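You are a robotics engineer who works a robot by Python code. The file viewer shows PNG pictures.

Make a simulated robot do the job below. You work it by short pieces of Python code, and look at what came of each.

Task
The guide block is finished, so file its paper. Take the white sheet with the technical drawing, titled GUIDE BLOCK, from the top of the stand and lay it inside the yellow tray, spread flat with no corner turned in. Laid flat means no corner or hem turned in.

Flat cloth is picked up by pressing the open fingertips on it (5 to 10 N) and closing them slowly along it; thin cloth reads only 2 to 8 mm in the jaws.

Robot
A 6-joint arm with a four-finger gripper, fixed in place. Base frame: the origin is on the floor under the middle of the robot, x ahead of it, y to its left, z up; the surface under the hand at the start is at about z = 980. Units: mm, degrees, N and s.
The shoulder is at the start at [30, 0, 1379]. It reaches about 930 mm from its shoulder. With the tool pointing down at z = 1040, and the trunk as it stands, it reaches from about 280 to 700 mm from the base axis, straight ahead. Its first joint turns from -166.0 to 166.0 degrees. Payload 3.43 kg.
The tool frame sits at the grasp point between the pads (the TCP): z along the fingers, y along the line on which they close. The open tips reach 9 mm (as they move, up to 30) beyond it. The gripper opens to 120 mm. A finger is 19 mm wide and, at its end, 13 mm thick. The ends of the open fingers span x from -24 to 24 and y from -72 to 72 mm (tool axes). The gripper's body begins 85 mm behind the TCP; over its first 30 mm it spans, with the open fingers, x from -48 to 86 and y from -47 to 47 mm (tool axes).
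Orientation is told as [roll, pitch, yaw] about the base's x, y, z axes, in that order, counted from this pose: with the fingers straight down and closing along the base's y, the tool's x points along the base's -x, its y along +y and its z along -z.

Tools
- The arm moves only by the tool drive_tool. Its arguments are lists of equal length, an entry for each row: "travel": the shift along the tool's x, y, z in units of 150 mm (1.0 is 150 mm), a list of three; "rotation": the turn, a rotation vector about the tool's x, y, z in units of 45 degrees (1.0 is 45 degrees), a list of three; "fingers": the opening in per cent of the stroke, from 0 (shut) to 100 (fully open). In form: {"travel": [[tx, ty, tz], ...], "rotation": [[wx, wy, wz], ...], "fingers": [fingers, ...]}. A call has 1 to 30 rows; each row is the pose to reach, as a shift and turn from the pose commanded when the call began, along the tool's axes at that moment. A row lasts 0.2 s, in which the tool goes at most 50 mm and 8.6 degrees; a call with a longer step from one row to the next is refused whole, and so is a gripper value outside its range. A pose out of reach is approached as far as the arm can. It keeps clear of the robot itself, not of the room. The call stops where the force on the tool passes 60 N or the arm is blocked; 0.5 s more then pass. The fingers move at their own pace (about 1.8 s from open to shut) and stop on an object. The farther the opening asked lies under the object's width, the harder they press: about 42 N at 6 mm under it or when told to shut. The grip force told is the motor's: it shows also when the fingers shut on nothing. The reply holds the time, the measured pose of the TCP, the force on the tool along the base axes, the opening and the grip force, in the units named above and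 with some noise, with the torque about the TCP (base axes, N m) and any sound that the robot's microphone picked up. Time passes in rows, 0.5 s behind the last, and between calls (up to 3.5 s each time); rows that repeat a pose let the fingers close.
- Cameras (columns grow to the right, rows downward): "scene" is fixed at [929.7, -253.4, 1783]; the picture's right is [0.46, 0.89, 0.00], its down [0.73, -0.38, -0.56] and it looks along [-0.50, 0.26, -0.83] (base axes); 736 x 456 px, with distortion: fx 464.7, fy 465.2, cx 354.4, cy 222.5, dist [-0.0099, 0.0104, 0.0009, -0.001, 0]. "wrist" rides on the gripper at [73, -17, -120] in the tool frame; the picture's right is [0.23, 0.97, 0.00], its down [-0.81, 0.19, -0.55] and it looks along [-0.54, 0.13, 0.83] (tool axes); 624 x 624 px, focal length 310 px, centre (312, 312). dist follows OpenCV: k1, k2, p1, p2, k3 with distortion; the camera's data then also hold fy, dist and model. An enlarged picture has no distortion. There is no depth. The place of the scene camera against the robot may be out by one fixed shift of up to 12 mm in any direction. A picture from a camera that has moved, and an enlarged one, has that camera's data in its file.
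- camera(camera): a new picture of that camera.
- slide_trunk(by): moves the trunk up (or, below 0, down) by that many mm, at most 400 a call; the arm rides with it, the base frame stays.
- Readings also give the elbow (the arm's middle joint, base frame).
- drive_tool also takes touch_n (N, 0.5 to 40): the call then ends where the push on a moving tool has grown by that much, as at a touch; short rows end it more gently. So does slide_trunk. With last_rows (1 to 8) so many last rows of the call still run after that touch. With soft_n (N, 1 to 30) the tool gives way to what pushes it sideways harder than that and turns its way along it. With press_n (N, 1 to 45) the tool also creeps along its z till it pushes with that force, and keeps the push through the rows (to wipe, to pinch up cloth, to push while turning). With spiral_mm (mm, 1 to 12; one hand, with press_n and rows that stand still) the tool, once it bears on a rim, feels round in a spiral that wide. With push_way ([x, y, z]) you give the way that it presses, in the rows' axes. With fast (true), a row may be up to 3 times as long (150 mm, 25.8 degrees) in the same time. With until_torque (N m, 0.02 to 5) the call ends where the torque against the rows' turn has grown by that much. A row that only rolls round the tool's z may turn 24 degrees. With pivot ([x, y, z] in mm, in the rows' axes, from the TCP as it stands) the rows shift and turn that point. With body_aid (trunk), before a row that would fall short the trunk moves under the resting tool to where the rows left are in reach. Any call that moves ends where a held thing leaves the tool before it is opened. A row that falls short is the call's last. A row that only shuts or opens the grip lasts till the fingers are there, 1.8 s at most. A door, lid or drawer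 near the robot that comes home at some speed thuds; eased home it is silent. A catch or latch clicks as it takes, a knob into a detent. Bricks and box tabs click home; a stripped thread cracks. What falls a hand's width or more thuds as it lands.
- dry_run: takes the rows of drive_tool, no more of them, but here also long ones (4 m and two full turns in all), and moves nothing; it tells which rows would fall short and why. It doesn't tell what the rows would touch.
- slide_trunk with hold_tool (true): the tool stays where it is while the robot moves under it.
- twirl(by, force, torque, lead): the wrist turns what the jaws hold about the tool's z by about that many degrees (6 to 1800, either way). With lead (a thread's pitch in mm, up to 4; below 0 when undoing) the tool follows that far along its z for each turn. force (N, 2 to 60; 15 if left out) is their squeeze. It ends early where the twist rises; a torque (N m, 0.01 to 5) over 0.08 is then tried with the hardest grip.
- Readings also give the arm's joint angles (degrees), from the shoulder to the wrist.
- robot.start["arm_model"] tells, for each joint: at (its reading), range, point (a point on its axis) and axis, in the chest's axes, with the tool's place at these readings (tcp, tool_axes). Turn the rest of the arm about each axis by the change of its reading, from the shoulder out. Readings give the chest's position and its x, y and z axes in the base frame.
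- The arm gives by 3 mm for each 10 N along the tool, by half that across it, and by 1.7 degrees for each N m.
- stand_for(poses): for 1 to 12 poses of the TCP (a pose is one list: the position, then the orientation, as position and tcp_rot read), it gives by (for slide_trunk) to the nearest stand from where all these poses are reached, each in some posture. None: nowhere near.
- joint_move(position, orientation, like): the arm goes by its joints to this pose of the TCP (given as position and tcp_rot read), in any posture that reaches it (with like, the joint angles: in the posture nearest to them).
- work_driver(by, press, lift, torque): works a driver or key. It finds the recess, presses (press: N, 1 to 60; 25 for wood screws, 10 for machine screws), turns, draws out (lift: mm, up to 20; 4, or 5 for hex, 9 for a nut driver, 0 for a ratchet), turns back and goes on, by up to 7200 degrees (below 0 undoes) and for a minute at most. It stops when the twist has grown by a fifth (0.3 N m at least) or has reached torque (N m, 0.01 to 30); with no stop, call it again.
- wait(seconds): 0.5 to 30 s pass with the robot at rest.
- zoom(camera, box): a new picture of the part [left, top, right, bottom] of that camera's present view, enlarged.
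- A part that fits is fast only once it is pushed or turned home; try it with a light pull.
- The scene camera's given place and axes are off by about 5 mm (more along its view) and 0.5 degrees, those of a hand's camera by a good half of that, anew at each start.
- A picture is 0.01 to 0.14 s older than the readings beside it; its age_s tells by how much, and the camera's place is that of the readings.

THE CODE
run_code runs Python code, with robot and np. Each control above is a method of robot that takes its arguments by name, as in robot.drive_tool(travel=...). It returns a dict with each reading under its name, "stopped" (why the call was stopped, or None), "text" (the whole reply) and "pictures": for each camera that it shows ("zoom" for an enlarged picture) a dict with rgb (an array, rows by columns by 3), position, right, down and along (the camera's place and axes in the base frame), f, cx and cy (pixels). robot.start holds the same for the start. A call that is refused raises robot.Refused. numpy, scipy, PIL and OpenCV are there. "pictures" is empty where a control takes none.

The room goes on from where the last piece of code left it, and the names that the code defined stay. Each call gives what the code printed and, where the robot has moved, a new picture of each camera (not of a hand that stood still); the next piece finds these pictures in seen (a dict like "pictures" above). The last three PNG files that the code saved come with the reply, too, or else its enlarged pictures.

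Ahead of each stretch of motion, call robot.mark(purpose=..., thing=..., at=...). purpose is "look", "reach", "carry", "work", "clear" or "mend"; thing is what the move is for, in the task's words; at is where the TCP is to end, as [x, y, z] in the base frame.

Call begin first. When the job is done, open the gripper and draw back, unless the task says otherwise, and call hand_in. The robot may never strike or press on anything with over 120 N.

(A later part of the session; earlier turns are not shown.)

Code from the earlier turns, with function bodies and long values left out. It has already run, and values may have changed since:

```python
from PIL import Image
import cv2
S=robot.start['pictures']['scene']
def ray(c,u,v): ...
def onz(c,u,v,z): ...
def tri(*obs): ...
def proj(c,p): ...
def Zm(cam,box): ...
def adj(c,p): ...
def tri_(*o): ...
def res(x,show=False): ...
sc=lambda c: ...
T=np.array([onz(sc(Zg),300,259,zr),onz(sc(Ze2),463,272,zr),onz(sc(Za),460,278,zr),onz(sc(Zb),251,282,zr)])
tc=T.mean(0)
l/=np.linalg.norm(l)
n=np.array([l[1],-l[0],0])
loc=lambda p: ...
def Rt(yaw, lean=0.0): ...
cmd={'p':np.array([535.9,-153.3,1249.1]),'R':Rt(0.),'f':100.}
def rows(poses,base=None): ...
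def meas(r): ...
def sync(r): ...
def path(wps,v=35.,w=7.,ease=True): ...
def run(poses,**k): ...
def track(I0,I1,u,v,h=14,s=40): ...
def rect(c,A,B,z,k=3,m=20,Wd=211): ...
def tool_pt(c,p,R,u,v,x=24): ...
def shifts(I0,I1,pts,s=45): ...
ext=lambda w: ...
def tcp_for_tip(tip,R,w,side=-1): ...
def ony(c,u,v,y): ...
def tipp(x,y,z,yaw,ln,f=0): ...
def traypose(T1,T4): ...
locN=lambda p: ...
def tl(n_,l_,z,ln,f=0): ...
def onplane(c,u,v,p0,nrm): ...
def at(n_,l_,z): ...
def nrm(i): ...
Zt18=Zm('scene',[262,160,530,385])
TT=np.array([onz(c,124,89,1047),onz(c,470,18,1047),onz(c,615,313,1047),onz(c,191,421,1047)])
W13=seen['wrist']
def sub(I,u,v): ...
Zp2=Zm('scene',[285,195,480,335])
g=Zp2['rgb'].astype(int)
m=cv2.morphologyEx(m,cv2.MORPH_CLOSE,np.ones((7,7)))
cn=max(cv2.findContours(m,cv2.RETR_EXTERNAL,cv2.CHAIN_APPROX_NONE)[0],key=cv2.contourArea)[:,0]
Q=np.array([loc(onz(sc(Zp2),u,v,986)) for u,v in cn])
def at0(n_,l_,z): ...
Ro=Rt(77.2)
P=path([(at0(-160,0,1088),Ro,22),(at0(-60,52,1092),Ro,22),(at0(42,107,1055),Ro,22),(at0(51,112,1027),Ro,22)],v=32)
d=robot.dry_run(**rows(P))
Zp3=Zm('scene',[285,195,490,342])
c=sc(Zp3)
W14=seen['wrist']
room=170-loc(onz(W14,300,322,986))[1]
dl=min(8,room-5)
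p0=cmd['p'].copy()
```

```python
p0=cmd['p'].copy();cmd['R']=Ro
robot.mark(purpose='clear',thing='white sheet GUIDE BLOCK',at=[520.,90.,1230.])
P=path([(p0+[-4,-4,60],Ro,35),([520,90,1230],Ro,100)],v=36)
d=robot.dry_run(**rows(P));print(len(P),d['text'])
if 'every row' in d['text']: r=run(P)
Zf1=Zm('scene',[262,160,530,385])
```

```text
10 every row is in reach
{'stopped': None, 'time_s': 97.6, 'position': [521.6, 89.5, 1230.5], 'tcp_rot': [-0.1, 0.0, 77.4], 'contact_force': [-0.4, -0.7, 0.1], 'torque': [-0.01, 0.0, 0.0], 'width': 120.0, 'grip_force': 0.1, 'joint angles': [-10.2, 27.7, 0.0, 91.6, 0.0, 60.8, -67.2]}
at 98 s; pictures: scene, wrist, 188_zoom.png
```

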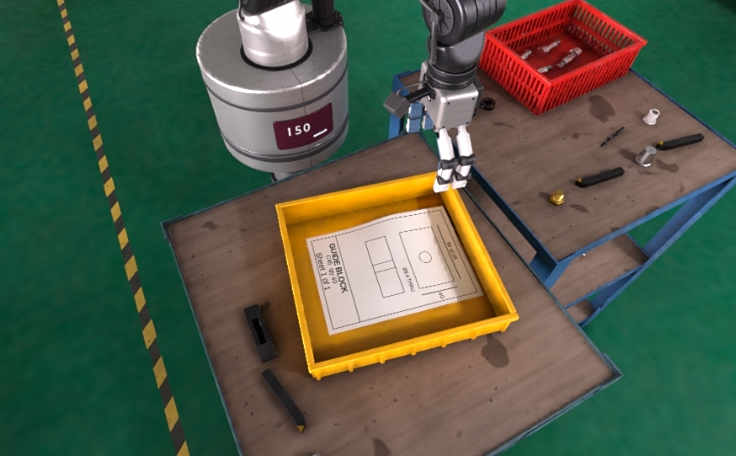

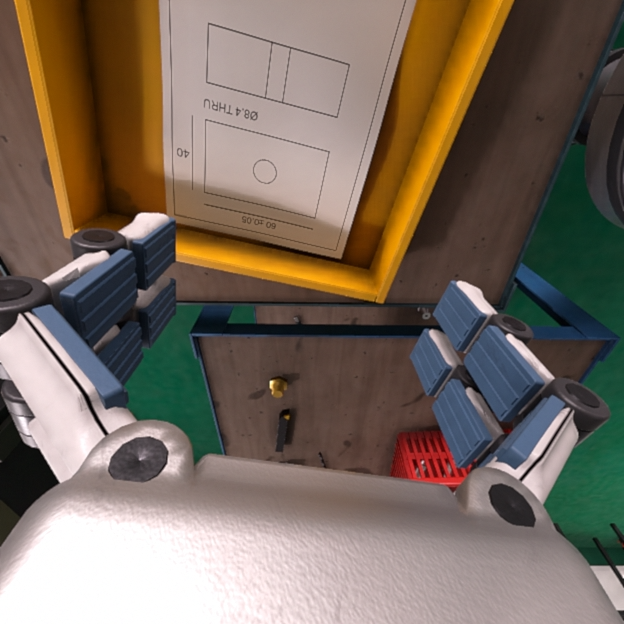

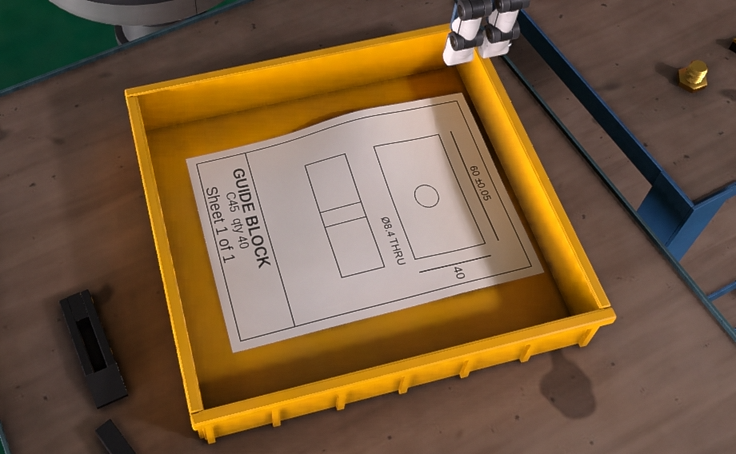

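```python
c=sc(Zf1)
K=[onz(c,*uv,986) for uv in[(233,352),(544,272),(463,93),(186,159)]]
print([loc(k).round(1) for k in K],[np.linalg.norm(K[i]-K[(i+1)%4]).round(1) for i in range(4)])
ee=(K[2]-K[3])/np.linalg.norm(K[2]-K[3]);nn=np.array([ee[1],-ee[0],0])
print('near edge z',[onplane(c,*uv,K[3],nn)[2].round(1) for uv in[(270,139),(320,121),(355,109),(400,102)]])
print('C',tri((c,463,93),(seen['wrist'],341,259)))
Image.fromarray(np.dstack([S['rgb'].mean(2),seen['scene']['rgb'].mean(2),seen['scene']['rgb'].mean(2)]).astype('u1')).save('diff.png')
```

```text
[array([  97.2, -134.7]), array([ 95. , 163.5]), array([-119.9,  164.6]), array([-113.6, -135.6])] [np.float64(298.2), np.float64(214.9), np.float64(300.3), np.float64(210.7)]
near edge z [np.float64(986.0), np.float64(997.1), np.float64(1003.8), np.float64(997.1)]
C (array([485.2, 174.9, 990.4]), [1.1, 1.1])
at 98 s; pictures: diff.png
```

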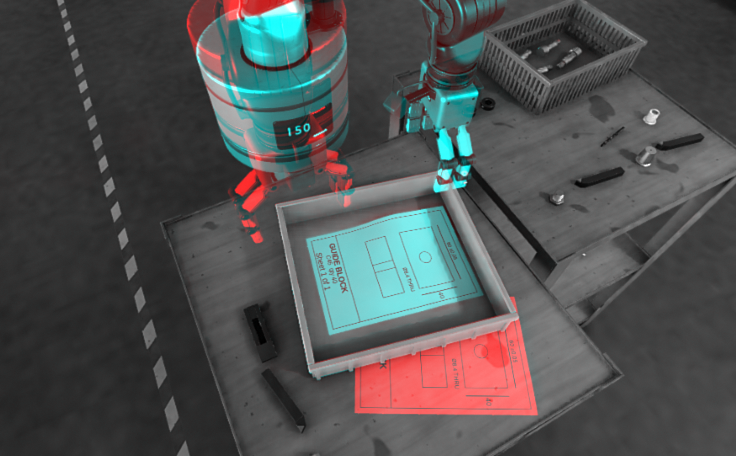

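```python
cr=loc(onplane(c,353,110,K[3],nn));print(cr)
sync(r);cmd['R']=Ro
robot.mark(purpose='mend',thing='white sheet GUIDE BLOCK',at=at0(-87,cr[1],1019).round(1).tolist())
P=path([(at0(-86,cr[1]+6,1085),Ro,30),(at0(-87,cr[1],1019),Ro,22)],v=26)
d=robot.dry_run(**rows(P));print(len(P),d['text'])
if 'every row' in d['text']: r=run(P)
Zf2=Zm('scene',[262,160,530,385])
```

```text
[-117.31   41.1 ]
11 every row is in reach
{'stopped': None, 'time_s': 100.5, 'position': [486.4, 48.4, 1018.3], 'tcp_rot': [0.4, 0.1, 77.3], 'contact_force': [-0.2, -0.3, 0.0], 'torque': [0.0, 0.0, 0.01], 'width': 25.1, 'grip_force': 0.1, 'joint angles': [-6.1, 44.3, 0.0, 107.5, 0.3, 28.6, -71.6]}
at 101 s; pictures: scene, wrist, 192_zoom.png
```

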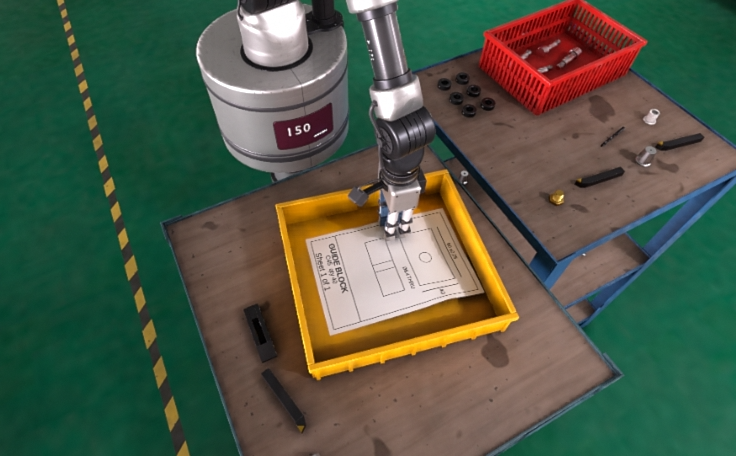

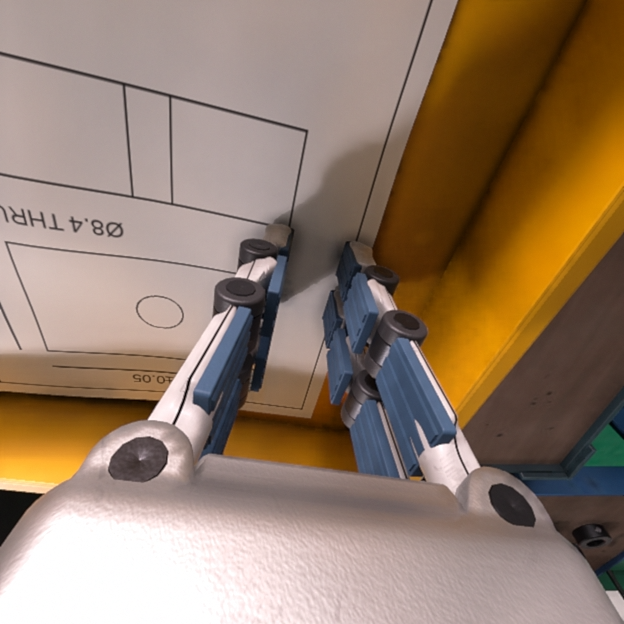

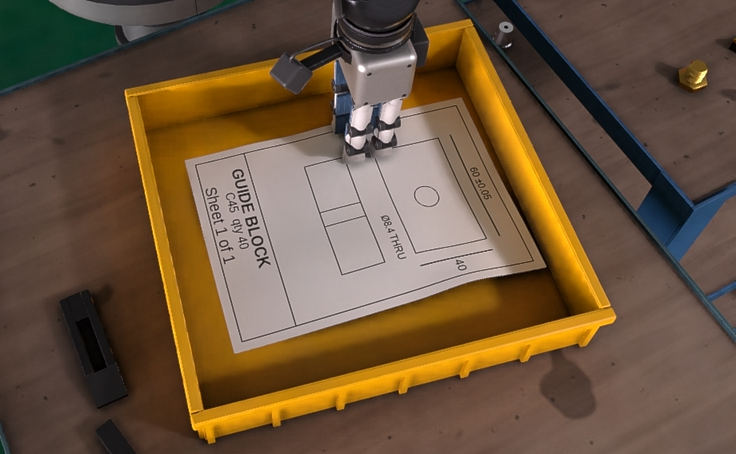

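```python
p0=cmd['p'].copy()
robot.mark(purpose='clear',thing='white sheet GUIDE BLOCK',at=[450.,0.,1220.])
P=path([(p0+[0,-2,50],Ro,30),([450,0,1220],Ro,100)],v=30)
d=robot.dry_run(**rows(P));print(len(P),d['text'])
if 'every row' in d['text']: r=run(P)
Zf3=Zm('scene',[290,195,500,345])
```

```text
10 every row is in reach
{'stopped': None, 'time_s': 102.9, 'position': [449.5, -0.2, 1218.5], 'tcp_rot': [0.1, -0.1, 77.5], 'contact_force': [-0.7, -0.1, 0.9], 'torque': [-0.02, -0.01, 0.02], 'width': 119.6, 'grip_force': 0.0, 'joint angles': [0.2, 17.0, 0.0, 110.6, 0.1, 52.5, -77.8]}
at 103 s; pictures: scene, wrist, 196_zoom.png
```

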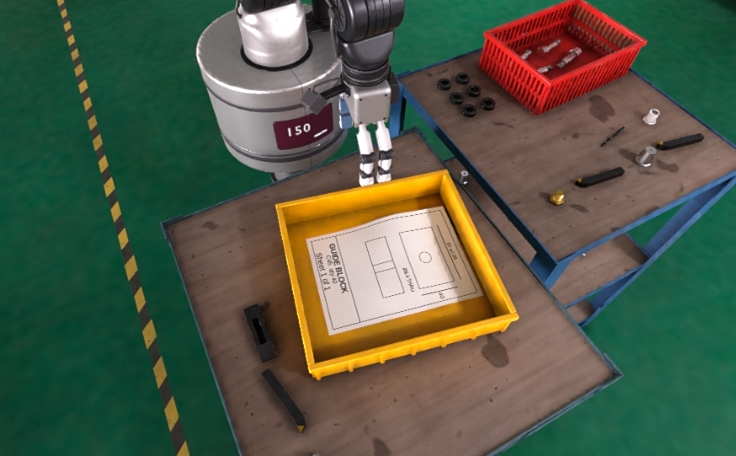

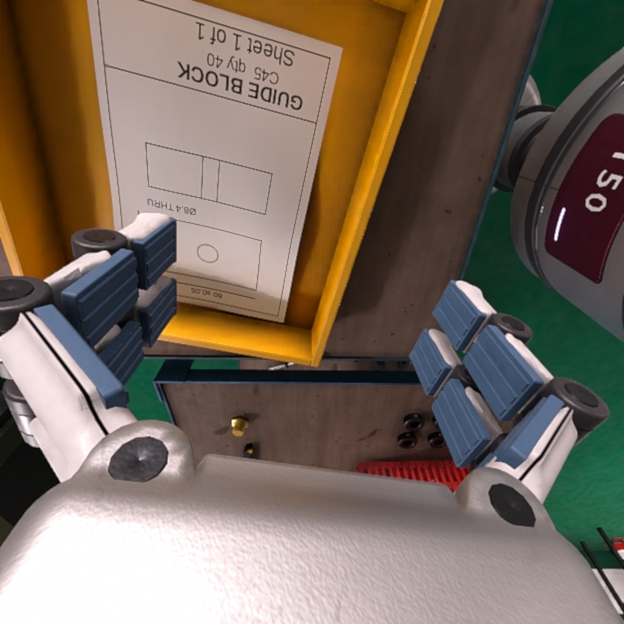

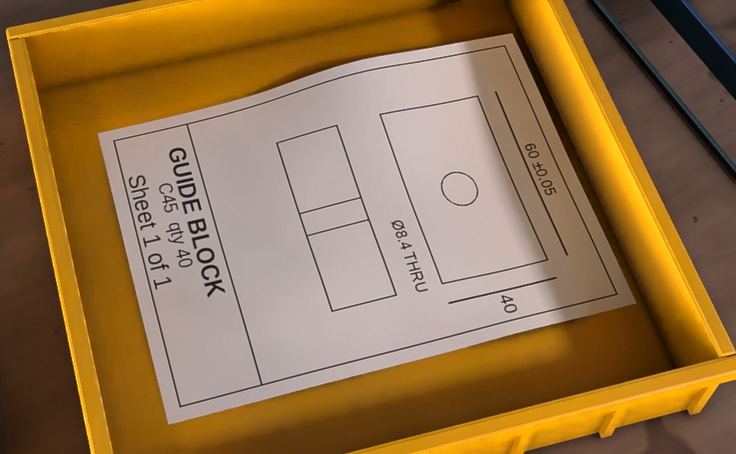

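```python
c=sc(Zf3);Wf=seen['wrist']
K=[onz(c,*uv,986) for uv in[(168,424),(636,303),(513,33),(98,133)]]
print([loc(k).round(1) for k in K],[np.linalg.norm(K[i]-K[(i+1)%4]).round(1) for i in range(4)])
print('C',tri((c,513,33),(Wf,284,322)),'D',tri((c,98,133),(Wf,342,47)))
ee=(K[2]-K[3])/np.linalg.norm(K[2]-K[3]);nn=np.array([ee[1],-ee[0],0])
print('near edge z',[onplane(c,*uv,K[3],nn)[2].round(1) for uv in[(230,101),(300,77),(350,61),(420,49)]])
```

```text
[array([  98.1, -135.4]), array([ 95.6, 163.4]), array([-120.4,  163.9]), array([-113.1, -135.9])] [np.float64(298.8), np.float64(216.0), np.float64(299.9), np.float64(211.3)]
C (array([485.6, 173.7, 990.6]), [1.6, 1.6]) D (array([ 426.1, -117.9,  991.9]), [1.0, 1.0])
near edge z [np.float64(986.2), np.float64(994.9), np.float64(999.8), np.float64(993.9)]
at 103 s; pictures: none, as the robot has not moved
```

Request:
hand_in()

```text
Handed in.
```

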